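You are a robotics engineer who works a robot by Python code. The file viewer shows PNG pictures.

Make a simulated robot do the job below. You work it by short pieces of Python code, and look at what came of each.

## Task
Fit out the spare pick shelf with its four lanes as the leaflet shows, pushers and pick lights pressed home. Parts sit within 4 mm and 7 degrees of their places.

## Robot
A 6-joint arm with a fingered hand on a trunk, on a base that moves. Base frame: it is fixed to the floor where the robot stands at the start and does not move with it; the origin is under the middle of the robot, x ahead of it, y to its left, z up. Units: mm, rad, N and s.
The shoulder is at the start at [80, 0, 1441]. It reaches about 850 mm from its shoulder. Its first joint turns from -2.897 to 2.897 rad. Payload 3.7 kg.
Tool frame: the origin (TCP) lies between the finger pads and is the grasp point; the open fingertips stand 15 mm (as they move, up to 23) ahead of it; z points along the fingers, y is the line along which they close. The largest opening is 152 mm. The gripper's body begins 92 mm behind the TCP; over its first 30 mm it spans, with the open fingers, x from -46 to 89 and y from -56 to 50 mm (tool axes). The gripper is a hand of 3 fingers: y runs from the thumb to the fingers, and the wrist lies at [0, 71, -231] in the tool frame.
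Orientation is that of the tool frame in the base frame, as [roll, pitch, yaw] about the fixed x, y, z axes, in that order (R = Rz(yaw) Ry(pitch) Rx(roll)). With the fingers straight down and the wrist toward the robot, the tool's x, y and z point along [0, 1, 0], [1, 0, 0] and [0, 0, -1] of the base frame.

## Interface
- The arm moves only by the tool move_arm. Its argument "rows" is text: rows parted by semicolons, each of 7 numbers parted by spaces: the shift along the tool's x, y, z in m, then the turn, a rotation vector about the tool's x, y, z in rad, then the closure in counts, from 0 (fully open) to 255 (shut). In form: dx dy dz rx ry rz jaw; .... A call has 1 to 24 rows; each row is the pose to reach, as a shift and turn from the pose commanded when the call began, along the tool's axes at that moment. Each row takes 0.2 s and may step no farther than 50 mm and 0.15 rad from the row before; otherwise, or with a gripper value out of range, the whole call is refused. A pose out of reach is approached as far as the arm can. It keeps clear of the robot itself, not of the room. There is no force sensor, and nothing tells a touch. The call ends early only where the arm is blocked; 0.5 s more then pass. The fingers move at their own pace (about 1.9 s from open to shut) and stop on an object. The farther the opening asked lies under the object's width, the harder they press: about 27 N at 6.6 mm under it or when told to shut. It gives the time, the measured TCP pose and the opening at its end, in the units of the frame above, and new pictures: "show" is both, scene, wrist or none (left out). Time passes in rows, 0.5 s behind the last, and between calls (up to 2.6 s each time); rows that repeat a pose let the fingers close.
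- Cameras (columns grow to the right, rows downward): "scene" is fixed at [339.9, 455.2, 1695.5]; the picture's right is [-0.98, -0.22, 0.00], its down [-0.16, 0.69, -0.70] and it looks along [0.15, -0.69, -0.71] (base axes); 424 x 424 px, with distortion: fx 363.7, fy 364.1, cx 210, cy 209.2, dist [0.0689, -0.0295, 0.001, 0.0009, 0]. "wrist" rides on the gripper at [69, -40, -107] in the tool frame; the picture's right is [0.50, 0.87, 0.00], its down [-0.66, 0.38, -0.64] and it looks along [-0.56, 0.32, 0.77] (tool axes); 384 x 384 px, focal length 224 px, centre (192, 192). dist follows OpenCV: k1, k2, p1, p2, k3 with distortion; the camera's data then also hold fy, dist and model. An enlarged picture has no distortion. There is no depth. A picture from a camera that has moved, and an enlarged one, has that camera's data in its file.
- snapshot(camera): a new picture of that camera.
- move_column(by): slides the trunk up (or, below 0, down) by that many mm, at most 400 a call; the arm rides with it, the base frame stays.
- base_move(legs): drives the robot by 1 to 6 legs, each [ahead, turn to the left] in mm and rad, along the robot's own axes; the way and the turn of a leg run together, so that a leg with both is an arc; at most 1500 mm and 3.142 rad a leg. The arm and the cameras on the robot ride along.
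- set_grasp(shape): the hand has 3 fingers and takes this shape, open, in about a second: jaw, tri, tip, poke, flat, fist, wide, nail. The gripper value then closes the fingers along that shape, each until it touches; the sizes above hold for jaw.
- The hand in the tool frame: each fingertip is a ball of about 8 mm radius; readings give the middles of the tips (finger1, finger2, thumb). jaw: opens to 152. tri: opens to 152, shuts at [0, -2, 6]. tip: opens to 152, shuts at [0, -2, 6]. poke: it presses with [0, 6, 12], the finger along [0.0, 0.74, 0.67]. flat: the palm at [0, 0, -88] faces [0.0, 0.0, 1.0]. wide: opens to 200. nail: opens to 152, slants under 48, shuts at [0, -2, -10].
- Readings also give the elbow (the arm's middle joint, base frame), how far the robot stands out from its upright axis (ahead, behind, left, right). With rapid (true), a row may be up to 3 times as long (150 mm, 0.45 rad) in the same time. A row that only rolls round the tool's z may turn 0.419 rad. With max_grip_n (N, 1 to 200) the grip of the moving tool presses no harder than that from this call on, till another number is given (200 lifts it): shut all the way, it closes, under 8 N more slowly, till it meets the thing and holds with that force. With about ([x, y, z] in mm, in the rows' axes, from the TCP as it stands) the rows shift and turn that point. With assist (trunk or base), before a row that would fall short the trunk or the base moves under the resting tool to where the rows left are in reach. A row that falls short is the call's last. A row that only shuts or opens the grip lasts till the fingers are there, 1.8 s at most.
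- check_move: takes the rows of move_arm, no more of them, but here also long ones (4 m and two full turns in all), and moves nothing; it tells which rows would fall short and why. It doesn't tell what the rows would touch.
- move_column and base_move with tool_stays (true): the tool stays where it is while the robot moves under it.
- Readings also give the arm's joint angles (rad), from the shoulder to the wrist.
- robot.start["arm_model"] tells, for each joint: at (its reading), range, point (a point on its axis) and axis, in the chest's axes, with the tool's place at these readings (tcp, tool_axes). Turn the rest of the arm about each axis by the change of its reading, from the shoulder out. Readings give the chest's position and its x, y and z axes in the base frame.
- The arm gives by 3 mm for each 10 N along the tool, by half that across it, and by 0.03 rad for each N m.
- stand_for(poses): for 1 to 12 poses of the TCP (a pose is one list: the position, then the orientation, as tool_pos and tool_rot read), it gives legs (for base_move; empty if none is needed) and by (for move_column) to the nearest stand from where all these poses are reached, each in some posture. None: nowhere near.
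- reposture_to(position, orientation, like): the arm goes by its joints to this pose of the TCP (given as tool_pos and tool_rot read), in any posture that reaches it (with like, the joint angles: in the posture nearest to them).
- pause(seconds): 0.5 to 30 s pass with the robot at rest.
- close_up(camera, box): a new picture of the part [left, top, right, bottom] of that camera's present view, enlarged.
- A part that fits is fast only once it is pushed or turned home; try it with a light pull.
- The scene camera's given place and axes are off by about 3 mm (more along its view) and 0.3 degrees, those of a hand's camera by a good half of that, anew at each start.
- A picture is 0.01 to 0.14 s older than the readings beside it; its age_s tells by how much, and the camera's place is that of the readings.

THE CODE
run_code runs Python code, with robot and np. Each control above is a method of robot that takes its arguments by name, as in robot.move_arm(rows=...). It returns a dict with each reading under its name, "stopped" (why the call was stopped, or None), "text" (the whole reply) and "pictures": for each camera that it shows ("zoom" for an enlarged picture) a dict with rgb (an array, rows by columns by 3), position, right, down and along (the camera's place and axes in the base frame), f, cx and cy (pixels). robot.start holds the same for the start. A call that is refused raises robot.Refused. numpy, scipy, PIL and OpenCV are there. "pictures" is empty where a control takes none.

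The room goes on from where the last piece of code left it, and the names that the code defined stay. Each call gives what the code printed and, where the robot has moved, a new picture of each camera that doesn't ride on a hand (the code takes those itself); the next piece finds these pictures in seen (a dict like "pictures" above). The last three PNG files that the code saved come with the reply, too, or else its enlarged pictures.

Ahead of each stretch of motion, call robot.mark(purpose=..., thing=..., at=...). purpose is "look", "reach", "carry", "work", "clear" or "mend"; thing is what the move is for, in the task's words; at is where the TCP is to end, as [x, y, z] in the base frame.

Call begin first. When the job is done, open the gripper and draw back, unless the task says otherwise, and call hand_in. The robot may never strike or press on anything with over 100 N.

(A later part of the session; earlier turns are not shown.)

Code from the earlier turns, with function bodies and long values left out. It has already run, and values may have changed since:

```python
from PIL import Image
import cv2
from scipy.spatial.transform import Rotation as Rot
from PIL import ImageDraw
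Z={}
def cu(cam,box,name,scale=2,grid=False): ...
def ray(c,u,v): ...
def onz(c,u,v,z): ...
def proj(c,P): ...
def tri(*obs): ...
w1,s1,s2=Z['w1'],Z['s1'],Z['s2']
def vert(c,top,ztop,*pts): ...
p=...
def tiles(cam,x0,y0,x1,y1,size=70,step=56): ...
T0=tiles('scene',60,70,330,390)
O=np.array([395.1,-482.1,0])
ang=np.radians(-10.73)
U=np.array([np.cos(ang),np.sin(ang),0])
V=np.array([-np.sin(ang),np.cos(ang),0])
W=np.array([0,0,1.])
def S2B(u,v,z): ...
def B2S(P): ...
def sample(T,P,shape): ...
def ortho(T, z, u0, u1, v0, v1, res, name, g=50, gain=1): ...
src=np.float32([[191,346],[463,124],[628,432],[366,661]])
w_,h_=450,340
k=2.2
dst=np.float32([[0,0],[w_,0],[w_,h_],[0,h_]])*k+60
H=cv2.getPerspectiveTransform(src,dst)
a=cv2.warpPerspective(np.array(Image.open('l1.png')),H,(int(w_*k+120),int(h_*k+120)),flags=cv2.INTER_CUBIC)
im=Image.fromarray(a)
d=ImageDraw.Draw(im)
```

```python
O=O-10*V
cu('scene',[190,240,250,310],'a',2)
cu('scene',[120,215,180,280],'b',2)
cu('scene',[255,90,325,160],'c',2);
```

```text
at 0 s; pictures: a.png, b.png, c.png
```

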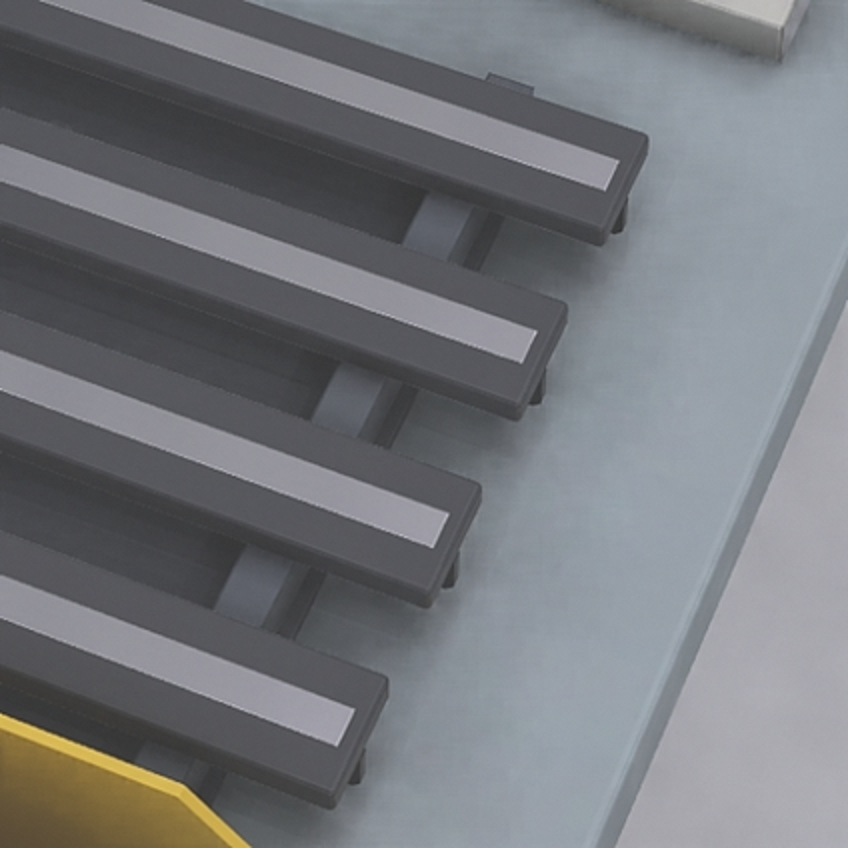

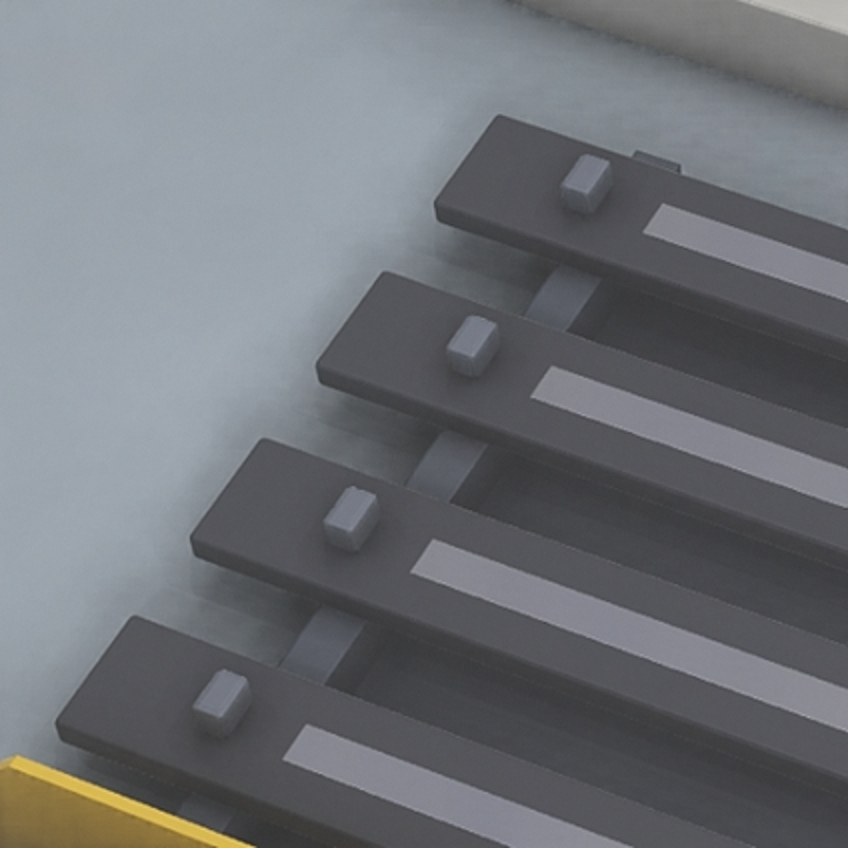

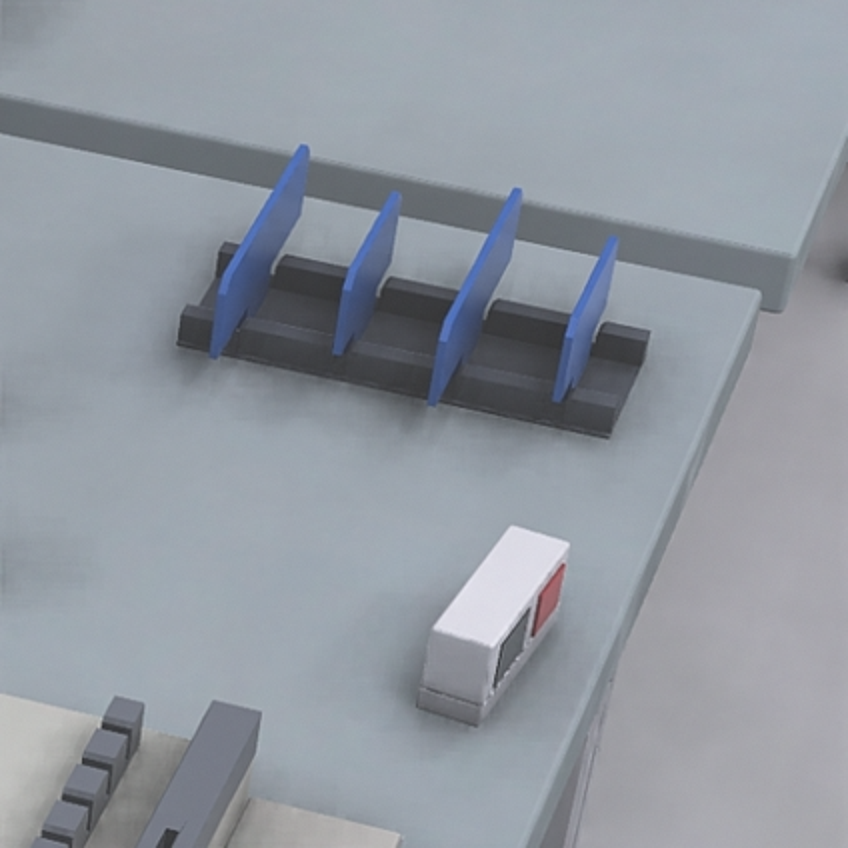

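```python
cu('scene',[150,300,220,380],'a',2)
cu('scene',[0,220,424,424],'b',2)
ortho(T0,826,300,700,-650,-150,1.8,'c');
```

```text
at 0 s; pictures: a.png, b.png, c.png
```

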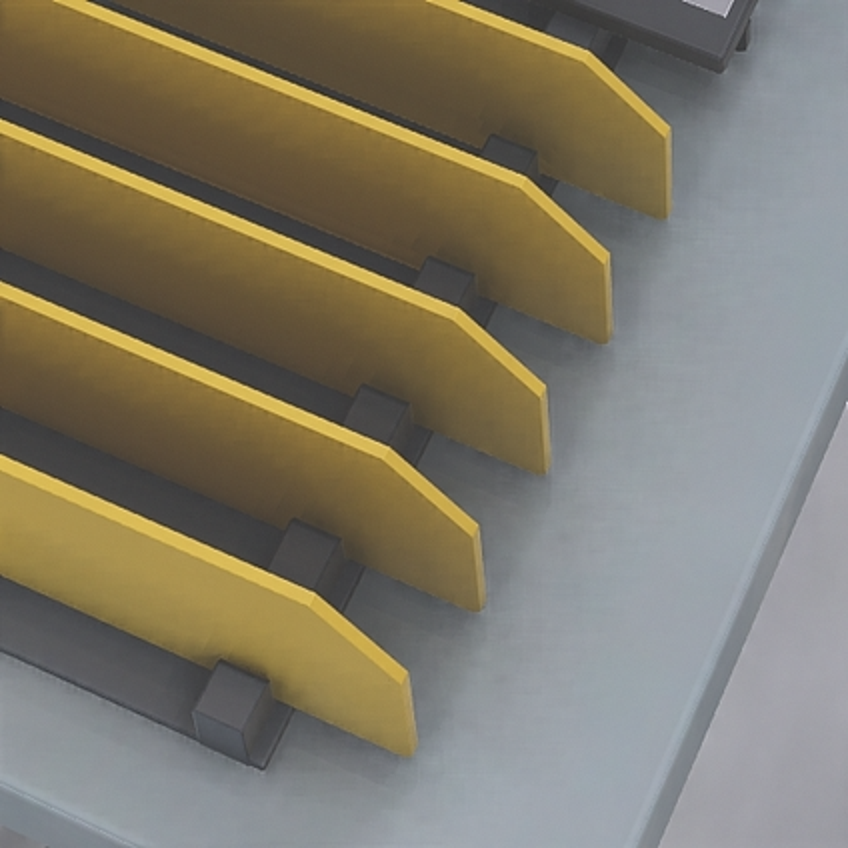

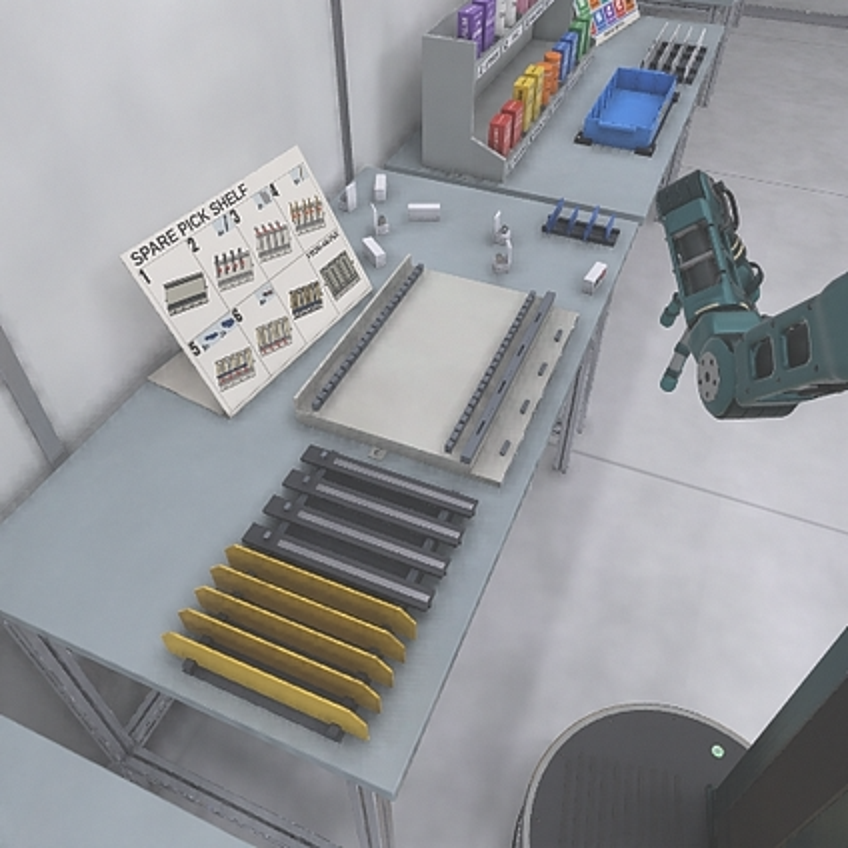

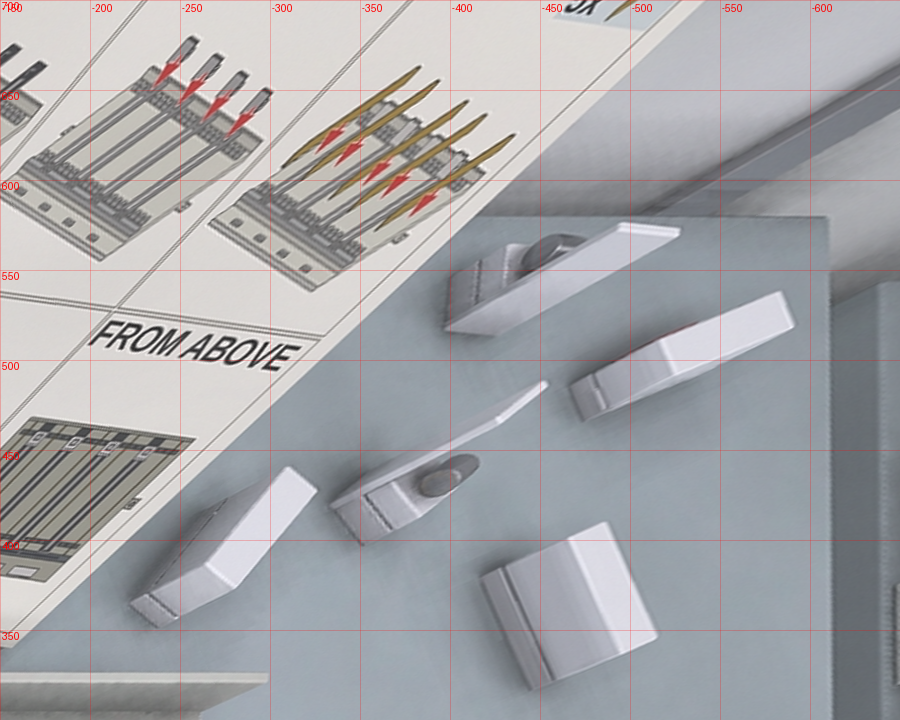

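```python
am=robot.start['arm_model']
AT=np.array(am['at']);RG=np.array(am['range']);PT=np.array(am['point']);AX=np.array(am['axis'])
IDX=[0,1,3,4,5,6]
def fk(q):
    R=np.eye(3);t=np.zeros(3);pts=[];axs=[]
    for i in IDX:
        a=AX[i]/np.linalg.norm(AX[i]);p=R@PT[i]+t;aw=R@a;pts.append(p);axs.append(aw)
        Ri=cv2.Rodrigues(aw*(q[i]-AT[i]))[0]
        R=Ri@R;t=Ri@(t-p)+p
    return R@np.array(am['tcp'])+t,R@np.array(am['tool_axes']).T,np.array(pts),np.array(axs)
def ik(P,R,q0,it=60):
    q=np.array(q0,float).copy()
    for k in range(it):
        p,r,pts,axs=fk(q)
        e=np.r_[(P-p)/300,cv2.Rodrigues(R@r.T)[0].ravel()]
        if np.linalg.norm(e)<1e-4:break
        J=np.vstack([np.cross(axs,p-pts).T/300,axs.T])
        dq=J.T@np.linalg.solve(J@J.T+1e-4*np.eye(6),e)
        m=np.abs(dq).max()
        if m>.3:dq*=.3/m
        q[IDX]+=dq;q=np.clip(q,RG[:,0],RG[:,1])
    return q,np.linalg.norm(e)
print(np.round(fk(np.zeros(7))[0]),np.round(fk(np.zeros(7))[1],2),np.round(fk(np.zeros(7))[2]),np.round(fk(np.zeros(7))[3],2))
print('robot in shelf',B2S([0,0,0]),'cam',B2S(p['position']) if isinstance(p,dict) else '')
b=Z['b']
for zz in (150,200,250,300):
    print(zz,[onz(b,*q,zz).round() for q in [(527,830),(560,745),(660,706),(750,750),(712,790),(716,845)]])
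```

```text
[ 174.   -0. -825.] [[ 0.    0.77  0.64]
 [ 1.    0.   -0.  ]
 [-0.    0.64 -0.77]] [[  80.    0.   98.]
 [  80.    0.    0.]
 [ 115.    0. -341.]
 [  80.    0. -425.]
 [  80.    0. -603.]
 [  80.    0. -673.]] [[ 0. -0. -1.]
 [-0. -1.  0.]
 [-0. -1.  0.]
 [-0. -0. -1.]
 [-0. -1.  0.]
 [-0. -0. -1.]]
robot in shelf [-477.94975409  410.11055043    0.        ] cam 
150 [array([239.,  -7., 150.]), array([ 192., -178.,  150.]), array([  -7., -305.,  150.]), array([-184., -252.,  150.]), array([-105., -157.,  150.]), array([-108.,  -59.,  150.])]
200 [array([242.,   8., 200.]), array([ 197., -157.,  200.]), array([   5., -280.,  200.]), array([-167., -229.,  200.]), array([ -91., -137.,  200.]), array([-93., -42., 200.])]
250 [array([245.,  23., 250.]), array([ 202., -137.,  250.]), array([  16., -256.,  250.]), array([-151., -207.,  250.]), array([ -77., -117.,  250.]), array([-79., -25., 250.])]
300 [array([249.,  38., 300.]), array([ 207., -116.,  300.]), array([  27., -231.,  300.]), array([-134., -184.,  300.]), array([-62., -97., 300.]), array([-64.,  -9., 300.])]
at 0 s; pictures: none, as the robot has not moved
```

```python
def Rz(a): return cv2.Rodrigues(np.array([0,0,a],float))[0]
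def Rdown(phi):  # tool y along shelf-frame azimuth phi (deg; 0=+u, 90=+v), z down; base frame
    y=np.cos(np.radians(phi))*U+np.sin(np.radians(phi))*V; z=-W
    return np.stack([np.cross(y,z),y,z],1)
def Rd0(phi):
    y=np.array([np.cos(np.radians(phi)),np.sin(np.radians(phi)),0]);z=-W
    return np.stack([np.cross(y,z),y,z],1)
def margin(q): return np.min(np.minimum(q-RG[:,0],RG[:,1]-q)[IDX])
for dz in (-600,-520,-450,-380):
    print('dz',dz)
    for phi in (0,45,90,135,180,225,270,315):
        s=''
        for r in (150,250,350,450,500,550,600,650):
            best=None
            for q7 in (-2,0,2):
                q,e=ik(np.array([80+r,0,dz]),Rd0(phi),[0,.5,0,1.2,0,-1.2,q7])
                if e<1e-3 and q[5]<0: best=q;break
            s+=' %4d:'%r+('(%4.1f %4.1f %4.1f)'%tuple(best[4:]) if best is not None else '       -        ')
        print('%3d'%phi,s)
```

```text
dz -600
  0   150:       -          250:       -          350:       -          450:       -          500:       -          550:       -          600:       -          650:       -        
 45   150:       -          250:       -          350:       -          450:       -          500:       -          550:       -          600:       -          650:       -        
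 90   150:(-0.6 -1.8 -1.2)  250:(-0.7 -1.8 -1.4)  350:(-0.7 -1.7 -1.4)  450:(-0.7 -1.5 -1.3)  500:       -          550:       -          600:       -          650:       -        
135   150:(-0.7 -1.3 -1.8)  250:(-0.6 -1.2 -2.0)  350:(-0.6 -1.2 -2.1)  450:(-0.6 -1.1 -2.1)  500:(-0.7 -1.0 -2.0)  550:       -          600:       -          650:       -        
180   150:       -          250:       -          350:       -          450:       -          500:       -          550:       -          600:       -          650:       -        
225   150:( 0.7 -1.3  1.8)  250:( 0.6 -1.2  2.0)  350:( 0.6 -1.2  2.1)  450:( 0.6 -1.1  2.1)  500:( 0.7 -1.0  2.0)  550:       -          600:       -          650:       -        
270   150:( 0.6 -1.8  1.2)  250:( 0.7 -1.8  1.4)  350:( 0.7 -1.7  1.4)  450:( 0.7 -1.5  1.3)  500:       -          550:       -          600:       -          650:       -        
315   150:       -          250:       -          350:       -          450:       -          500:       -          550:       -          600:       -          650:       -        
dz -520
  0   150:       -          250:       -          350:       -          450:       -          500:       -          550:       -          600:       -          650:       -        
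 45   150:       -          250:       -          350:       -          450:       -          500:       -          550:       -          600:       -          650:       -        
 90   150:       -          250:(-0.7 -2.0 -1.6)  350:(-0.7 -1.9 -1.6)  450:(-0.7 -1.8 -1.5)  500:(-0.7 -1.6 -1.4)  550:       -          600:       -          650:       -        
135   150:(-0.7 -1.5 -1.9)  250:(-0.6 -1.5 -2.2)  350:(-0.6 -1.5 -2.3)  450:(-0.5 -1.4 -2.2)  500:(-0.6 -1.3 -2.2)  550:(-0.6 -1.1 -2.1)  600:       -          650:       -        
180   150:       -          250:       -          350:       -          450:       -          500:       -          550:       -          600:       -          650:       -        
225   150:( 0.7 -1.5  1.9)  250:( 0.6 -1.5  2.2)  350:( 0.6 -1.5  2.3)  450:( 0.5 -1.4  2.2)  500:( 0.6 -1.3  2.2)  550:( 0.6 -1.1  2.1)  600:       -          650:       -        
270   150:       -          250:( 0.7 -2.0  1.6)  350:( 0.7 -1.9  1.6)  450:( 0.7 -1.8  1.5)  500:( 0.7 -1.6  1.4)  550:       -          600:       -          650:       -        
315   150:       -          250:       -          350:       -          450:       -          500:       -          550:       -          600:       -          650:       -        
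dz -450
  0   150:       -          250:       -          350:       -          450:       -          500:       -          550:       -          600:       -          650:       -        
 45   150:       -          250:       -          350:       -          450:       -          500:       -          550:       -          600:       -          650:       -        
 90   150:       -          250:       -          350:       -          450:(-0.8 -1.9 -1.7)  500:(-0.7 -1.8 -1.6)  550:(-0.7 -1.6 -1.5)  600:       -          650:       -        
135   150:       -          250:(-0.6 -1.7 -2.4)  350:(-0.6 -1.7 -2.4)  450:(-0.5 -1.6 -2.4)  500:(-0.5 -1.5 -2.3)  550:(-0.5 -1.3 -2.3)  600:(-0.6 -1.1 -2.1)  650:       -        
180   150:       -          250:       -          350:       -          450:       -          500:       -          550:       -          600:       -          650:       -        
225   150:       -          250:( 0.6 -1.7  2.4)  350:( 0.6 -1.7  2.4)  450:( 0.5 -1.6  2.4)  500:( 0.5 -1.5  2.3)  550:( 0.5 -1.3  2.3)  600:( 0.6 -1.1  2.1)  650:       -        
270   150:       -          250:       -          350:       -          450:( 0.8 -1.9  1.7)  500:( 0.7 -1.8  1.6)  550:( 0.7 -1.6  1.5)  600:       -          650:       -        
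315   150:       -          250:       -          350:       -          450:       -          500:       -          550:       -          600:       -          650:       -        
dz -380
  0   150:       -          250:       -          350:       -          450:       -          500:       -          550:       -          600:       -          650:       -        
 45   150:       -          250:       -          350:       -          450:       -          500:       -          550:       -          600:       -          650:       -        
 90   150:       -          250:       -          350:       -          450:       -          500:(-0.8 -2.0 -1.8)  550:(-0.7 -1.8 -1.6)  600:       -          650:       -        
135   150:       -          250:       -          350:(-0.6 -1.9 -2.5)  450:(-0.5 -1.8 -2.5)  500:(-0.5 -1.7 -2.4)  550:(-0.5 -1.5 -2.4)  600:(-0.5 -1.4 -2.3)  650:       -        
180   150:       -          250:       -          350:       -          450:       -          500:       -          550:       -          600:       -          650:       -        
225   150:       -          250:       -          350:( 0.6 -1.9  2.5)  450:( 0.5 -1.8  2.5)  500:( 0.5 -1.7  2.4)  550:( 0.5 -1.5  2.4)  600:( 0.5 -1.4  2.3)  650:       -        
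270   150:       -          250:       -          350:       -          450:       -          500:( 0.8 -2.0  1.8)  550:( 0.7 -1.8  1.6)  600:       -          650:       -        
315   150:       -          250:       -          350:       -          450:       -          500:       -          550:       -          600:       -          650:       -
at 0 s; pictures: none, as the robot has not moved
```

```python
cu('scene',[160,80,230,150],'p1',2)
cu('scene',[235,100,305,170],'p2',2);
```

```text
at 0 s; pictures: p1.png, p2.png
```

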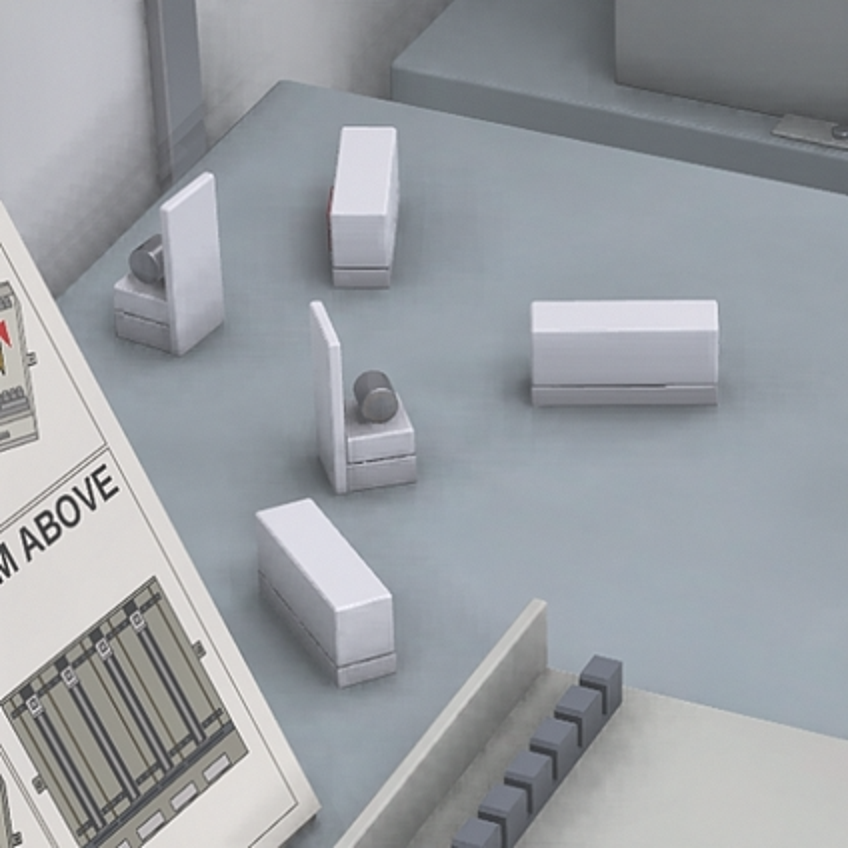

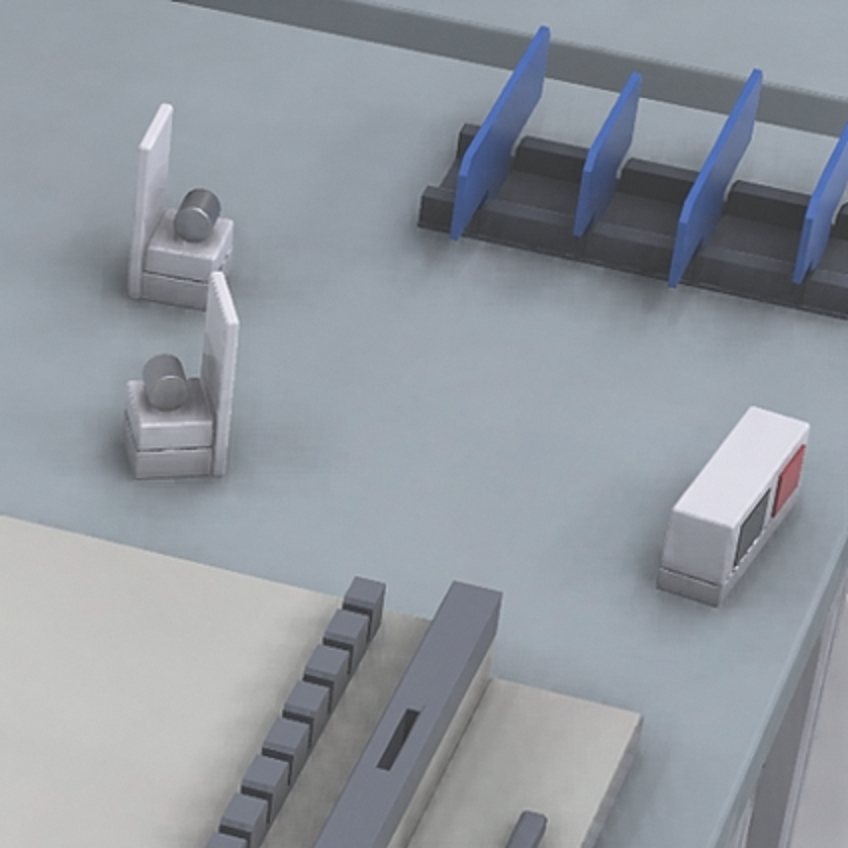

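```python
p1,p2=Z['p1'],Z['p2']; ZT=826
print('light h',vert(p2,(717,605),ZT,(730,528)),vert(p1,(340,687),ZT,(336,609)),vert(p1,(390,287),ZT,(387,214)))
print('pusher h',vert(p2,(224,473),ZT,(238,322)),vert(p1,(180,355),ZT,(168,211)),vert(p1,(345,491),ZT,(341,345)),vert(p2,(131,297),ZT,(139,149)))
def quad(c,pts,z):
    Q=np.array([B2S(onz(c,*q,z)) for q in pts])[:,:2]
    d=np.roll(Q,-1,0)-Q
    print('ctr',Q.mean(0).round(1),'len',np.linalg.norm(d,axis=1).round(1),'dir',np.degrees(np.arctan2(d[:,1],d[:,0])).round(1))
print('L1');quad(p2,[(672,511),(730,528),(809,424),(754,406)],ZT+35)
print('L2');quad(p1,[(336,609),(392,595),(309,499),(256,513)],ZT+35)
print('L3');quad(p1,[(531,331),(719,330),(717,300),(532,301)],ZT+35)
print('L4');quad(p1,[(332,214),(387,214),(396,127),(342,127)],ZT+35)
print('P1');quad(p2,[(231,322),(218,272)],ZT+65)
print('P2');quad(p2,[(144,150),(168,104)],ZT+65)
print('P3');quad(p1,[(336,346),(315,301)],ZT+65)
print('P4');quad(p1,[(166,208),(210,173)],ZT+65)
print('P1 base');quad(p2,[(136,477),(224,474)],ZT)
print('P2 base');quad(p2,[(131,297),(204,307)],ZT)
print('P3 base');quad(p1,[(336,493),(417,483)],ZT)
print('P4 base');quad(p1,[(115,336),(180,355),(224,319)],ZT)
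```

```text
light h (array([ 274.2, -782.3,  826. ]), [(np.float64(856.3), np.float64(2.1))]) (array([ 710.5, -777.9,  826. ]), [(np.float64(857.4), np.float64(0.1))]) (array([  762.2, -1044.4,   826. ]), [(np.float64(856.8), np.float64(0.2))])
pusher h (array([ 442.7, -821.7,  826. ]), [(np.float64(885.5), np.float64(1.1))]) (array([ 827.2, -977.7,  826. ]), [(np.float64(885.5), np.float64(1.1))]) (array([ 741.3, -899.1,  826. ]), [(np.float64(885.2), np.float64(3.0))]) (array([ 490.2, -923.2,  826. ]), [(np.float64(885.4), np.float64(3.8))])
L1
ctr [ -58.1 -335.9] len [19.6 69.  19.6 70.4] dir [174.7 -97.9  -9.3  82. ]
L2
ctr [ 381.5 -245.9] len [20.5 67.7 20.1 66.9] dir [-132.1  -39.3   49.9  140.3]
L3
ctr [ 349.2 -433.6] len [69.  21.6 68.5 21.6] dir [-156.   -65.7   24.   113.1]
L4
ctr [ 484.7 -494.5] len [20.9 68.7 21.1 68.7] dir [-156.6  -67.6   23.4  112.6]
P1
ctr [ 117.  -318.9] len [30.3 30.3] dir [-63.3 116.7]
P2
ctr [ 173.4 -412.3] len [32.5 32.5] dir [-85.6  94.4]
P3
ctr [ 423.7 -337.8] len [32.3 32.3] dir [-50.7 129.3]
P4
ctr [ 512.2 -403.8] len [30. 30.] dir [-95.5  84.5]
P1 base
ctr [ 123.2 -307.4] len [30.1 30.1] dir [-153.2   26.8]
P2 base
ctr [ 162.5 -407.7] len [26.4 26.4] dir [-170.9    9.1]
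P3 base
ctr [ 408.1 -341.6] len [30.1 30.1] dir [-143.6   36.4]
P4 base
ctr [ 525.4 -407.5] len [29.3 30.6 42.8] dir [174.9 -96.1  40.6]
at 0 s; pictures: none, as the robot has not moved
```

```python
P0,R0,pts0,_=fk(np.zeros(7))
SH=pts0[1].copy(); EL=pts0[2]-pts0[1]; FA=pts0[4]-pts0[2]
WT=R0.T@(pts0[4]-P0)
print(SH,EL,FA,WT)
L1_=np.hypot(EL[0],EL[2]);L2_=np.hypot(FA[0],FA[2]);a1=np.arctan2(EL[0],-EL[2]);a2=np.arctan2(FA[0],-FA[2])
def Ry(a): c,s=np.cos(a),np.sin(a);return np.array([[c,0,s],[0,1,0],[-s,0,c]])
def Rx(a): c,s=np.cos(a),np.sin(a);return np.array([[1,0,0],[0,c,-s],[0,s,c]])
def Rz(a): c,s=np.cos(a),np.sin(a);return np.array([[c,-s,0],[s,c,0],[0,0,1]])
def aik(P,R):
    # P,R in chest frame -> q (7) with q6<0, or None
    w=P+R@WT-SH
    q1=-np.arctan2(w[1],w[0]); r=np.hypot(w[0],w[1]); d=np.hypot(r,w[2])
    c=(d*d-L1_**2-L2_**2)/(2*L1_*L2_)
    if abs(c)>1: return None
    g=np.arccos(c)
    th=np.arctan2(r,-w[2])-np.arctan2(L2_*np.sin(g),L1_+L2_*np.cos(g))
    q2=th-a1; q4=g+a1-a2
    M=(Rz(-q1)@Ry(-(q2+q4))).T@R@R0.T   # = Rz(-q5)Ry(-q6)Rz(-q7)
    b=np.arccos(np.clip(M[2,2],-1,1))
    return np.array([q1,q2,0,q4,-np.arctan2(M[1,2],M[0,2]),-b,-np.arctan2(M[2,1],-M[2,0])])
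print(aik(np.array(am['tcp']),np.array(am['tool_axes']).T).round(3),AT)
def Rs(psi,tilt=0):  # in shelf axes; tilt>0: fingers lean toward -x
    y=np.array([np.cos(np.radians(psi)),np.sin(np.radians(psi)),0]);z=-W
    return np.stack([np.cross(y,z),y,z],1)@Ry(-np.radians(tilt))
def mg(S,P,R):
    # S=(su,sv,sz) shoulder; margin ignoring joint 1
    q=aik(np.array(P,float)-np.array(S,float)+SH,R)
    if q is None: return -1,None
    return min(q[5]+2.007,3.0-abs(q[6]),(q[3]-0.45),2.5-q[3],2.86-abs(q[4])),q
def maps(poses,sus,svs,szs):
    for su in sus:
        s='%5d '%su
        for sv in svs:
            best=max((min(mg((su,sv,sz),P,R)[0] for P,R in poses),sz) for sz in szs)
            s+=' %5.2f/%d'%best if best[0]>-.3 else '      -    '
        print(s)
svs=range(-200,451,50)
for psi in (90,270):
    print(psi,' '*2,''.join('%11d'%v for v in svs))
    poses=[((95,v,z),Rs(psi)) for v in (295,454) for z in (855,900)]+[((147,v,z),Rs(psi)) for v in (-140,160) for z in (880,910)]
    maps(poses,range(-400,-100,50),svs,range(1340,1481,20))
```

```text
[79.99053899  0.19281091  0.10000072] [ 3.50044978e+01 -6.65389819e-02 -3.41285820e+02] [-3.50555606e+01  1.62411282e-02 -2.61712864e+02] [ 1.03764027e-01  7.07233971e+01 -2.30604936e+02]
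[ 1.3    0.521  0.     1.397 -0.752 -2.007 -1.599] [ 1.29957  0.52081  0.       1.39696 -0.75189 -2.00678 -1.59872]
90           -200       -150       -100        -50          0         50        100        150        200        250        300        350        400        450
 -400       -          -          -          -          -          -          -          -          -          -          -          -          -          -    
 -350       -          -          -          -          -          -          -          -          -          -          -          -          -          -    
 -300       -          -          -          -          -          -          -     -0.19/1340 -0.01/1400 -0.15/1360      -          -          -          -    
 -250       -          -          -          -          -          -          -     -0.14/1400 -0.00/1440 -0.10/1420 -0.20/1380      -          -          -    
 -200       -          -          -          -          -          -     -0.26/1400 -0.11/1460  0.02/1480 -0.01/1480 -0.12/1440 -0.29/1360      -          -    
 -150       -          -          -          -          -          -     -0.23/1440 -0.08/1480 -0.09/1480 -0.11/1480 -0.08/1480 -0.21/1420      -          -    
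270           -200       -150       -100        -50          0         50        100        150        200        250        300        350        400        450
 -400       -          -          -          -          -          -          -          -          -          -          -          -          -          -    
 -350       -          -          -          -          -          -          -          -          -          -          -          -          -          -    
 -300       -          -          -          -     -0.12/1340  0.03/1380  0.02/1360      -          -          -          -          -          -          -    
 -250       -          -          -          -     -0.06/1400  0.06/1440  0.04/1440 -0.01/1380      -          -          -          -          -          -    
 -200       -          -          -     -0.17/1380 -0.05/1440  0.07/1480  0.11/1480  0.03/1440 -0.10/1380      -          -          -          -          -    
 -150       -          -     -0.27/1340 -0.14/1420 -0.02/1480 -0.04/1480 -0.03/1480  0.04/1480 -0.03/1440 -0.29/1360      -          -          -          -
at 0 s; pictures: none, as the robot has not moved
```

```python
svs=range(100,501,40)
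for picks,places in (((454,401),(160,60)),((348,295),(-40,-140))):
    print('     ',''.join('%11d'%v for v in svs))
    poses=[((95,v,z),Rs(90)) for v in picks for z in (855,910)]+[((147,v,z),Rs(90)) for v in places for z in (880,910)]
    maps(poses,range(-350,-100,40),svs,range(1400,1481,20))
for t in (0,10,20,30,-20):
    print('div tilt',t,''.join('%11d'%v for v in svs))
    poses=[((95,v,z),Rs(90,t)) for v in (498,634) for z in (875,940)]+[((147,v,z),Rs(90,t)) for v in (-200,200) for z in (900,960)]
    maps(poses,range(-350,-100,50),svs,range(1400,1481,20))
```

```text
100        140        180        220        260        300        340        380        420        460        500
 -350       -          -          -          -     -0.08/1400  0.06/1400      -          -          -          -          -    
 -310       -          -          -     -0.05/1400  0.08/1440  0.10/1460  0.08/1440  0.00/1400      -          -          -    
 -270       -          -     -0.08/1420 -0.02/1440  0.11/1480  0.11/1480  0.12/1480  0.10/1460  0.03/1420 -0.04/1400      -    
 -230       -     -0.15/1420 -0.05/1460  0.02/1480  0.02/1480  0.02/1480  0.05/1480  0.09/1480  0.09/1460  0.10/1440  0.05/1400
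 -190  -0.27/1400 -0.18/1440 -0.06/1480 -0.06/1480 -0.06/1480 -0.05/1480 -0.01/1480  0.04/1480  0.10/1480  0.13/1460  0.12/1440
 -150  -0.22/1440 -0.12/1480 -0.14/1480 -0.14/1480 -0.14/1480 -0.12/1480 -0.07/1480 -0.01/1480  0.07/1480  0.16/1480  0.20/1460
 -110  -0.23/1460 -0.19/1480 -0.21/1480 -0.20/1480 -0.20/1480 -0.18/1480 -0.13/1480 -0.06/1480  0.03/1480  0.14/1480  0.26/1480
              100        140        180        220        260        300        340        380        420        460        500
 -350       -          -          -          -          -          -          -          -          -          -          -    
 -310  -0.04/1400  0.01/1420 -0.05/1400      -          -          -          -          -          -          -          -    
 -270  -0.02/1440  0.04/1460  0.04/1460 -0.04/1440 -0.08/1400      -          -          -          -          -          -    
 -230   0.02/1480  0.02/1480  0.02/1480  0.04/1480 -0.04/1440 -0.09/1400      -          -          -          -          -    
 -190  -0.07/1480 -0.07/1480 -0.06/1480 -0.03/1480  0.02/1480 -0.03/1440 -0.07/1400      -          -          -          -    
 -150  -0.14/1480 -0.14/1480 -0.13/1480 -0.09/1480 -0.04/1480  0.04/1480  0.01/1440      -          -          -          -    
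 -110  -0.20/1480 -0.21/1480 -0.19/1480 -0.15/1480 -0.09/1480 -0.01/1480  0.04/1460  0.02/1420      -          -          -    
div tilt 0         100        140        180        220        260        300        340        380        420        460        500
 -350       -          -          -          -          -          -          -          -          -          -          -    
 -300       -          -          -          -          -          -          -          -          -          -          -    
 -250       -          -          -          -          -          -          -          -          -          -          -    
 -200       -          -          -          -          -          -          -          -          -          -          -    
 -150       -          -          -          -          -          -          -          -          -          -          -    
div tilt 10         100        140        180        220        260        300        340        380        420        460        500
 -350       -          -          -          -          -          -          -          -          -          -          -    
 -300       -          -          -          -          -          -          -          -          -          -          -    
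 -250       -          -          -          -          -          -          -          -          -          -          -    
 -200       -          -          -          -     -0.27/1420 -0.26/1420      -          -          -          -          -    
 -150       -          -          -          -     -0.26/1460 -0.24/1460      -          -          -          -          -    
div tilt 20         100        140        180        220        260        300        340        380        420        460        500
 -350       -          -          -          -          -          -          -          -          -          -          -    
 -300       -          -          -          -          -          -          -          -          -          -          -    
 -250       -          -          -          -     -0.16/1400 -0.14/1400      -          -          -          -          -    
 -200       -          -          -          -     -0.16/1440 -0.14/1440      -          -          -          -          -    
 -150       -          -          -          -     -0.21/1460 -0.13/1480      -          -          -          -          -    
div tilt 30         100        140        180        220        260        300        340        380        420        460        500
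 -350       -          -          -          -          -          -          -          -          -          -          -    
 -300       -          -          -          -          -          -          -          -          -          -          -    
 -250       -          -          -          -     -0.09/1400 -0.05/1420      -          -          -          -          -    
 -200       -          -          -          -     -0.10/1440 -0.09/1440 -0.20/1400      -          -          -          -    
 -150       -          -          -          -     -0.16/1460 -0.09/1480 -0.26/1420      -          -          -          -    
div tilt -20         100        140        180        220        260        300        340        380        420        460        500
 -350       -          -          -          -          -          -          -          -          -          -          -    
 -300       -          -          -          -          -          -          -          -          -          -          -    
 -250       -          -          -          -          -          -          -          -          -          -          -    
 -200       -          -          -          -          -          -          -          -          -          -          -    
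 -150       -          -          -          -          -          -          -          -          -          -          -
at 0 s; pictures: none, as the robot has not moved
```

```python
import itertools
PU={'P1':(117,-319,207),'P2':(173,-412,6),'P3':(424,-338,38),'P4':(512,-404,174)}
LI={'L1':(-58,-336,172),'L2':(381.5,-246,230),'L3':(349,-434,294),'L4':(485,-494.5,23)}
def pair(S,pick,n,place,zp,zq,tilts,sides=(0,180),npl=(180,)):
    out=[]
    for side in sides:
      for nn in npl:
        for t in tilts:
            a=[mg(S,(*pick,z),Rs(n+side,t)) for z in zp]; b=[mg(S,(*place,z),Rs(nn+side,t)) for z in zq]
            m=min(x[0] for x in a+b)
            if m<-.1: continue
            spin=a[0][1][6]*b[0][1][6]<0
            out.append((min(m,.15)-0.04*spin-abs(t)*.001,round(m,2),side,nn,t,int(spin)))
    return max(out) if out else (-1,)
res=[]
for su in (-150,-110,-70,-30):
  for sv in (-280,-240,-200,-160,-120):
    for sz in (1400,1440,1480):
        S=(su,sv,sz)
        tab={(k,v):pair(S,p[:2],p[2],(232,v),(876,950),(927,960),(0,10,20,-10,-20)) for k,p in PU.items() for v in (160,60,-40,-140)}
        for perm in itertools.permutations((160,60,-40,-140)):
            sc=[tab[k,v] for k,v in zip(PU,perm)]
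            res.append((min(s[0] for s in sc)+.2*sum(s[0] for s in sc),S,perm,[s[1:] for s in sc]))
res.sort(key=lambda x:-x[0])
seenS=set()
for r in res:
    if r[1] in seenS: continue
    seenS.add(r[1]);print(round(r[0],2),r[1:])
    if len(seenS)>8:break
```

```text
-0.06 ((-30, -240, 1440), (60, 160, -40, -140), [(np.float64(0.1), 0, 180, 0, 1), (np.float64(0.01), 180, 180, -20, 0), (np.float64(-0.05), 0, 180, 20, 0), (np.float64(0.12), 0, 180, 0, 1)])
-0.11 ((-30, -200, 1440), (60, 160, -40, -140), [(np.float64(0.14), 0, 180, 0, 1), (np.float64(-0.08), 180, 180, -20, 0), (np.float64(0.01), 0, 180, 20, 0), (np.float64(-0.0), 0, 180, -10, 1)])
-1.15 ((-30, -240, 1480), (60, 160, -40, -140), [(np.float64(0.25), 0, 180, 0, 1), (np.float64(0.12), 180, 180, -20, 0), (np.float64(0.04), 0, 180, 20, 0), ()])
-1.16 ((-30, -280, 1440), (60, 160, -40, -140), [(np.float64(0.13), 0, 180, 10, 1), (np.float64(0.11), 180, 180, -20, 0), (), (np.float64(0.09), 0, 180, 10, 1)])
-1.16 ((-30, -280, 1480), (60, 160, -40, -140), [(np.float64(0.2), 0, 180, 0, 1), (np.float64(0.19), 180, 180, -20, 0), (np.float64(-0.01), 0, 180, 20, 0), ()])
-1.17 ((-70, -240, 1480), (-40, 160, 60, -140), [(np.float64(0.3), 0, 180, 0, 1), (np.float64(0.16), 180, 180, -20, 0), (np.float64(-0.09), 180, 180, -20, 0), ()])
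-1.18 ((-30, -200, 1480), (60, 160, -40, -140), [(np.float64(0.27), 0, 180, 0, 1), (np.float64(0.03), 180, 180, -20, 0), (np.float64(0.02), 0, 180, 20, 0), ()])
-1.19 ((-30, -160, 1400), (160, -140, 60, -40), [(np.float64(0.05), 0, 180, -10, 1), (), (np.float64(-0.02), 0, 180, 20, 0), (np.float64(0.2), 0, 180, -10, 1)])
-1.2 ((-70, -280, 1400), (60, 160, -40, -140), [(np.float64(0.07), 0, 180, 10, 1), (np.float64(0.04), 180, 180, -10, 0), (), (np.float64(-0.0), 0, 180, 0, 1)])
at 0 s; pictures: none, as the robot has not moved
```

```python
MS=np.stack([U,V,W],1)   # shelf -> base rotation
ST={'r':robot.start}
LOG=[]
def upd(r):
    ST['r']=r; LOG.append({k:v for k,v in r.items() if k not in('pictures','text')}); return r
def cur():
    r=ST['r']; return B2S(r['tool_pos']), MS.T@Rot.from_euler('xyz',r['tool_rot']).as_matrix()
def chest():
    r=ST['r']; return B2S(r['chest position']), MS.T@np.array(r['chest axes']).T
def qof(P,R,ch=None):
    c,A=ch or chest(); return aik(A.T@(np.array(P)-c),A.T@R)
def fks(q,ch=None):
    c,A=ch or chest(); p,r,_,_=fk(q); return c+A@p,A@r
def ori(R):
    psi=np.degrees(np.arctan2(R[1,1],R[0,1])); e=np.degrees(Rot.from_matrix(Rs(psi).T@R).as_rotvec())
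    return 'psi %.2f rx %.2f tilt %.2f'%(psi%360,e[0],-e[1])
def status(full=False):
    r=ST['r'];P,R=cur();c,A=chest()
    print('t',r['t'],'stopped',r['stopped'],'| P',P.round(1),ori(R),'| open',r['opening'],'q',r['joint angles'])
    print('   S',(c+A@SH).round(0),'h %.1f'%np.degrees(np.arctan2(A[1,0],A[0,0])),'tips',r['fingertips'])
    if full or r['stopped']: print(r['text'])
def mark(purpose,thing,P): robot.mark(purpose=purpose,thing=thing,at=[round(float(x),1) for x in S2B(*P)])
mark('reach','track',(95,454,930))
upd(robot.move_column(by=38));status()
upd(robot.base_move(legs=[[166,float(np.radians(-55))]]));status(True)
```

```text
t 1.0 stopped None | P [-2.6690e+02  3.0000e-01  1.0251e+03] psi 10.74 rx 0.03 tilt 0.06 | open 152.0 q [1.3, 0.522, 0.0, 1.403, -0.754, -2.012, -1.606]
   S [-400.  425. 1476.] h 10.7 tips [[73.4, 42.4, 6.5], [-72.2, 41.4, 5.7], [-0.5, -84.4, 5.5]]
t 4.0 stopped None | P [-543.5  -42.8 1027.1] psi 315.22 rx -0.03 tilt -0.00 | open 152.0 q [1.299, 0.524, 0.0, 1.403, -0.756, -2.014, -1.606]
   S [-269.  307. 1476.] h -44.8 tips [[73.4, 42.4, 6.5], [-72.2, 41.4, 5.7], [-0.5, -84.4, 5.5]]
t: 4.0
tool_pos: [-148.7, -432.8, 1027.1]
tool_rot: [3.141, 0.0, 0.602]
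opening: 152.0
shape: jaw
fingertips: [[73.4, 42.4, 6.5], [-72.2, 41.4, 5.7], [-0.5, -84.4, 5.5]]
joint angles: [1.299, 0.524, 0.0, 1.403, -0.756, -2.014, -1.606]
elbow: [58.1, -297.3, 1197.8]
trunk travel left (down, up): [-836.0, 4.0]
robot x, y, heading: [139.3, -75.1, -0.966]
stands out: [268.0, 268.0, 304.0, 527.0]
chest position: [140.6, -74.6, 1475.6]
chest axes: [[0.5661, -0.8243, 0.0003], [0.8243, 0.5661, -0.0001], [-0.0001, 0.0003, 1.0]]
at 4 s; pictures: scene
```

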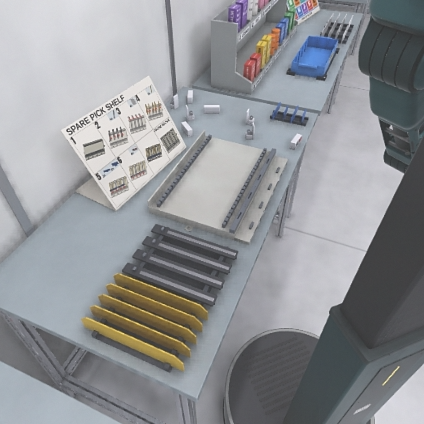

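```python
from scipy.ndimage import gaussian_filter1d
JAW={'c':0}
def cnt(opening): return int(round(np.clip(255*(1-opening/152),0,255)))
def dense(wps,blend=25):
    # wps: list of dict(P,R,jaw,v,mode)
    P,R=cur(); j=JAW['c']; Ps=[P];Rs_=[R];Js=[j];Vs=[wps[0].get('v',1)];corner=[]
    for w in wps:
        P1=np.array(w.get('P',P),float);R1=w.get('R',R);j1=w.get('jaw',j);v=w.get('v',1)
        if w.get('mode')=='joint':
            qa,qb=qof(P,R),qof(P1,R1); n=300
            for s in np.linspace(0,1,n+1)[1:]:
                p_,r_=fks(qa+(qb-qa)*s)
                p_=p_+W*w.get('arc',0)*np.sin(np.pi*s)
                Ps.append(p_);Rs_.append(r_);Js.append(j+(j1-j)*s);Vs.append(v)
        else:
            rv=Rot.from_matrix(R1@R.T).as_rotvec()
            n=int(max(np.linalg.norm(P1-P),np.linalg.norm(rv)*300,2)*2)
            for s in np.linspace(0,1,n+1)[1:]:
                Ps.append(P+(P1-P)*s);Rs_.append(Rot.from_rotvec(rv*s).as_matrix()@R);Js.append(j+(j1-j)*s);Vs.append(v)
        corner.append((len(Ps)-1,w.get('b',blend)))
        P,R,j=P1,R1,j1
    Ps=np.array(Ps);Q=Rot.from_matrix(np.array(Rs_)).as_quat()
    for i in range(1,len(Q)):
        if Q[i]@Q[i-1]<0:Q[i]*=-1
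    d=np.maximum(np.linalg.norm(np.diff(Ps,axis=0),axis=1),2*300*np.linalg.norm(np.diff(Q,axis=0),axis=1));s=np.r_[0,np.cumsum(d)]
    X=np.c_[Ps,Q];X0=X.copy();idx=[0]+[c[0] for c in corner]
    for k,(i,b) in enumerate(corner[:-1]):
        b=min(b,(s[i]-s[idx[k]])*.5,(s[idx[k+2]]-s[i])*.5)
        if b<1:continue
        i0,i1=np.searchsorted(s,[s[i]-b,s[i]+b]);i1=min(i1,len(s)-1)
        t=((s[i0:i1+1]-s[i0])/(s[i1]-s[i0]))[:,None]
        X[i0:i1+1]=(1-t)**2*X0[i0]+2*t*(1-t)*X0[i]+t*t*X0[i1]
    X[:,3:]/=np.linalg.norm(X[:,3:],axis=1)[:,None]
    return X,np.array(Js),np.array(Vs,float)
def plan(wps,acc=.35):
    X,J,Vc=dense(wps)
    ds=np.maximum(np.maximum(np.linalg.norm(np.diff(X[:,:3],axis=0),axis=1)/46,2*np.linalg.norm(np.diff(X[:,3:],axis=0),axis=1)/.138),1e-6)
    v=Vc.copy();v[0]=0;v[-1]=0
    for i in range(1,len(v)):v[i]=min(v[i],np.sqrt(v[i-1]**2+2*acc*ds[i-1]))
    for i in range(len(v)-2,-1,-1):v[i]=min(v[i],np.sqrt(v[i+1]**2+2*acc*ds[i]))
    t=np.r_[0,np.cumsum(2*ds/np.maximum(v[1:]+v[:-1],1e-6))];n=max(1,int(np.ceil(t[-1])))
    ts=np.linspace(0,t[-1],n+1)[1:]
    Y=np.stack([np.interp(ts,t,X[:,k]) for k in range(7)],1)
    return [(y[:3],Rot.from_quat(y[3:]).as_matrix(),int(round(j))) for y,j in zip(Y,np.interp(ts,t,J))]
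def rows(path,P,R):
    return '; '.join(' '.join('%.5f'%x for x in np.r_[R.T@(p-P)/1000,Rot.from_matrix(R.T@r).as_rotvec()])+' %d'%j for p,r,j in path)
def audit(path,verbose=True):
    qs=[qof(p,r) for p,r,j in path]
    if any(q is None for q in qs): print('OUT OF REACH',[i for i,q in enumerate(qs) if q is None]);return False
    qs=np.array(qs);m=[margin(q) for q in qs];dq=np.abs(np.diff(qs,axis=0)).max() if len(qs)>1 else 0
    if verbose: print('rows',len(path),'min margin %.2f at %d'%(min(m),np.argmin(m)),'elbow min %.2f'%qs[:,3].min(),'max dq %.2f'%dq,'zmin %.0f'%min(p[2] for p,_,_ in path),'end q',qs[-1].round(2))
    return min(m[1:] or m)>-0.012 and dq<.6
def run(path,show=None,**kw):
    P,R=cur(); k=int(np.ceil(len(path)/24)); n=int(np.ceil(len(path)/k))
    for i in range(0,len(path),n):
        part=path[i:i+n]; a=dict(kw)
        if show and i+n>=len(path): a['show']=show
        r=upd(robot.move_arm(rows=rows(part,P,R),**a)); JAW['c']=part[-1][2]
        if r['stopped']: print('STOPPED',r['stopped']);break
        P,R=part[-1][:2]
    return r
def go(wps,force=False,**kw):
    path=plan(wps)
    if not audit(path) and not force: raise RuntimeError('path not clean')
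    r=run(path,**kw);status();return r
wp=[dict(P=(95,440,965),R=Rs(90),jaw=cnt(53),mode='joint',b=30),dict(P=(95,462,900),R=Rs(90),v=.5)]
path=plan(wp);audit(path)
for p_,r_,j in path: print(p_.round(),ori(r_),j,qof(p_,r_).round(2))
```

```text
rows 29 min margin -0.06 at 23 elbow min 1.12 max dq 0.12 zmin 900 end q [-1.34  0.41  0.    1.12 -0.61 -1.88 -1.1 ]
[-537.  -47. 1027.] psi 316.13 rx -0.05 tilt -0.01 1 [ 1.28  0.52  0.    1.41 -0.76 -2.02 -1.61]
[-517.  -60. 1025.] psi 318.91 rx -0.08 tilt -0.01 5 [ 1.23  0.52  0.    1.41 -0.76 -2.02 -1.6 ]
[-482.  -79. 1023.] psi 323.55 rx -0.12 tilt -0.01 10 [ 1.14  0.51  0.    1.41 -0.75 -2.02 -1.59]
[-441.  -97. 1020.] psi 328.93 rx -0.16 tilt -0.00 17 [ 1.04  0.51  0.    1.41 -0.75 -2.02 -1.58]
[-397. -111. 1018.] psi 334.34 rx -0.20 tilt 0.00 24 [ 0.93  0.5   0.    1.42 -0.75 -2.03 -1.57]
[-352. -120. 1015.] psi 339.77 rx -0.24 tilt 0.01 30 [ 0.83  0.49  0.    1.42 -0.75 -2.03 -1.56]
[-307. -124. 1012.] psi 345.23 rx -0.27 tilt 0.01 37 [ 0.72  0.49  0.    1.42 -0.74 -2.03 -1.55]
[-261. -124. 1010.] psi 350.72 rx -0.30 tilt 0.01 44 [ 0.62  0.48  0.    1.42 -0.74 -2.03 -1.54]
[-216. -118. 1007.] psi 356.24 rx -0.32 tilt 0.01 50 [ 0.51  0.47  0.    1.42 -0.74 -2.04 -1.52]
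[-172. -108. 1005.] psi 1.79 rx -0.34 tilt 0.01 57 [ 0.41  0.47  0.    1.42 -0.74 -2.04 -1.51]
[-129.  -93. 1002.] psi 7.37 rx -0.35 tilt 0.01 64 [ 0.3   0.46  0.    1.42 -0.73 -2.04 -1.5 ]
[-88. -74. 999.] psi 12.98 rx -0.36 tilt 0.01 71 [ 0.19  0.45  0.    1.42 -0.73 -2.04 -1.49]
[-49. -50. 997.] psi 18.62 rx -0.37 tilt 0.00 78 [ 0.08  0.45  0.    1.42 -0.73 -2.04 -1.48]
[-13. -22. 994.] psi 24.29 rx -0.37 tilt -0.00 85 [-0.03  0.44  0.    1.43 -0.72 -2.05 -1.46]
[ 20.  10. 991.] psi 30.00 rx -0.36 tilt -0.00 92 [-0.14  0.43  0.    1.43 -0.72 -2.05 -1.45]
[ 49.  45. 989.] psi 35.74 rx -0.35 tilt -0.01 99 [-0.25  0.43  0.    1.43 -0.72 -2.05 -1.44]
[ 74.  83. 986.] psi 41.52 rx -0.33 tilt -0.01 106 [-0.36  0.42  0.    1.43 -0.72 -2.05 -1.43]
[ 94. 124. 984.] psi 47.34 rx -0.31 tilt -0.01 113 [-0.47  0.41  0.    1.43 -0.71 -2.06 -1.41]
[110. 167. 981.] psi 53.19 rx -0.29 tilt -0.02 121 [-0.58  0.41  0.    1.43 -0.71 -2.06 -1.4 ]
[121. 211. 978.] psi 59.09 rx -0.25 tilt -0.02 128 [-0.7   0.4   0.    1.43 -0.71 -2.06 -1.39]
[127. 256. 976.] psi 65.02 rx -0.22 tilt -0.02 135 [-0.81  0.39  0.    1.43 -0.71 -2.06 -1.37]
[127. 302. 973.] psi 71.00 rx -0.17 tilt -0.02 143 [-0.93  0.39  0.    1.44 -0.7  -2.07 -1.36]
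[122. 347. 970.] psi 77.02 rx -0.12 tilt -0.02 150 [-1.04  0.38  0.    1.44 -0.7  -2.07 -1.35]
[112. 392. 968.] psi 83.08 rx -0.07 tilt -0.02 157 [-1.16  0.37  0.    1.44 -0.7  -2.07 -1.34]
[100. 427. 964.] psi 87.96 rx -0.02 tilt -0.02 164 [-1.25  0.37  0.    1.43 -0.69 -2.07 -1.32]
[ 96. 444. 949.] psi 89.78 rx -0.00 tilt -0.01 166 [-1.3   0.37  0.    1.37 -0.67 -2.03 -1.27]
[ 95. 453. 928.] psi 90.00 rx 0.00 tilt -0.00 166 [-1.32  0.38  0.    1.27 -0.64 -1.97 -1.19]
[ 95. 459. 908.] psi 90.00 rx 0.00 tilt -0.00 166 [-1.33  0.4   0.    1.16 -0.62 -1.91 -1.13]
[ 95. 462. 900.] psi 90.00 rx 0.00 tilt -0.00 166 [-1.34  0.41  0.    1.12 -0.61 -1.88 -1.1 ]
at 4 s; pictures: none, as the robot has not moved
```

```python
def relax(path,lim=-1.97):
    out=[]
    for p_,r_,j in path:
        for it in range(8):
            q=qof(p_,r_)
            if q is None or q[5]>=lim-1e-3: break
            c,A=chest();ax=A@fk(q)[3][4]
            r_=Rot.from_rotvec(ax*(lim-q[5])*.8).as_matrix()@r_
        out.append((p_,r_,j))
    return out
wp=[dict(P=(95,425,935),R=Rs(90),jaw=cnt(53),mode='joint',b=30),dict(P=(95,462,902),R=Rs(90),v=.5)]
path=plan(wp);path=relax(path,-2.0);print(audit(path))
print(robot.check_move(rows=rows(path[1::2],*cur()))['text'])
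```

```text
rows 28 min margin 0.01 at 10 elbow min 1.13 max dq 0.12 zmin 902 end q [-1.34  0.41  0.    1.13 -0.61 -1.89 -1.11]
True
every row is in reach
fingertips at the last pose, as now bent (base frame): [[510.0, -1.0, 895.0], [653.0, -29.0, 895.0], [558.0, -139.0, 895.0]]
at 4 s; pictures: scene
```

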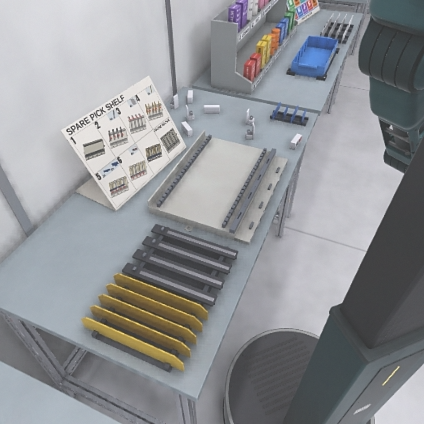

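```python
PICS={}
def wsnap(name,save=True):
    r=robot.snapshot(camera='wrist');c=dict(r['pictures']['wrist']);c['pose']=cur();c['tips']=ST['r']['fingertips'];PICS[name]=c
    if save: Image.fromarray(c['rgb']).resize((960,960),Image.BICUBIC).save('w.png')
    return c
mark('reach','track',(95,462,855))
run(path);status()
c=wsnap('t4_pre')
cu('scene',[120,200,240,320],'s',2);
```

```text
t 10.6 stopped None | P [ 95.3 462.9 900.4] psi 89.92 rx 0.09 tilt 0.00 | open 53.6 q [-1.337, 0.412, 0.0, 1.117, -0.613, -1.883, -1.1]
   S [-269.  308. 1477.] h -44.8 tips [[31.0, 17.0, 5.8], [-30.3, 16.9, 5.9], [0.2, -35.4, 6.3]]
at 11 s; pictures: scene, w.png, s.png
```

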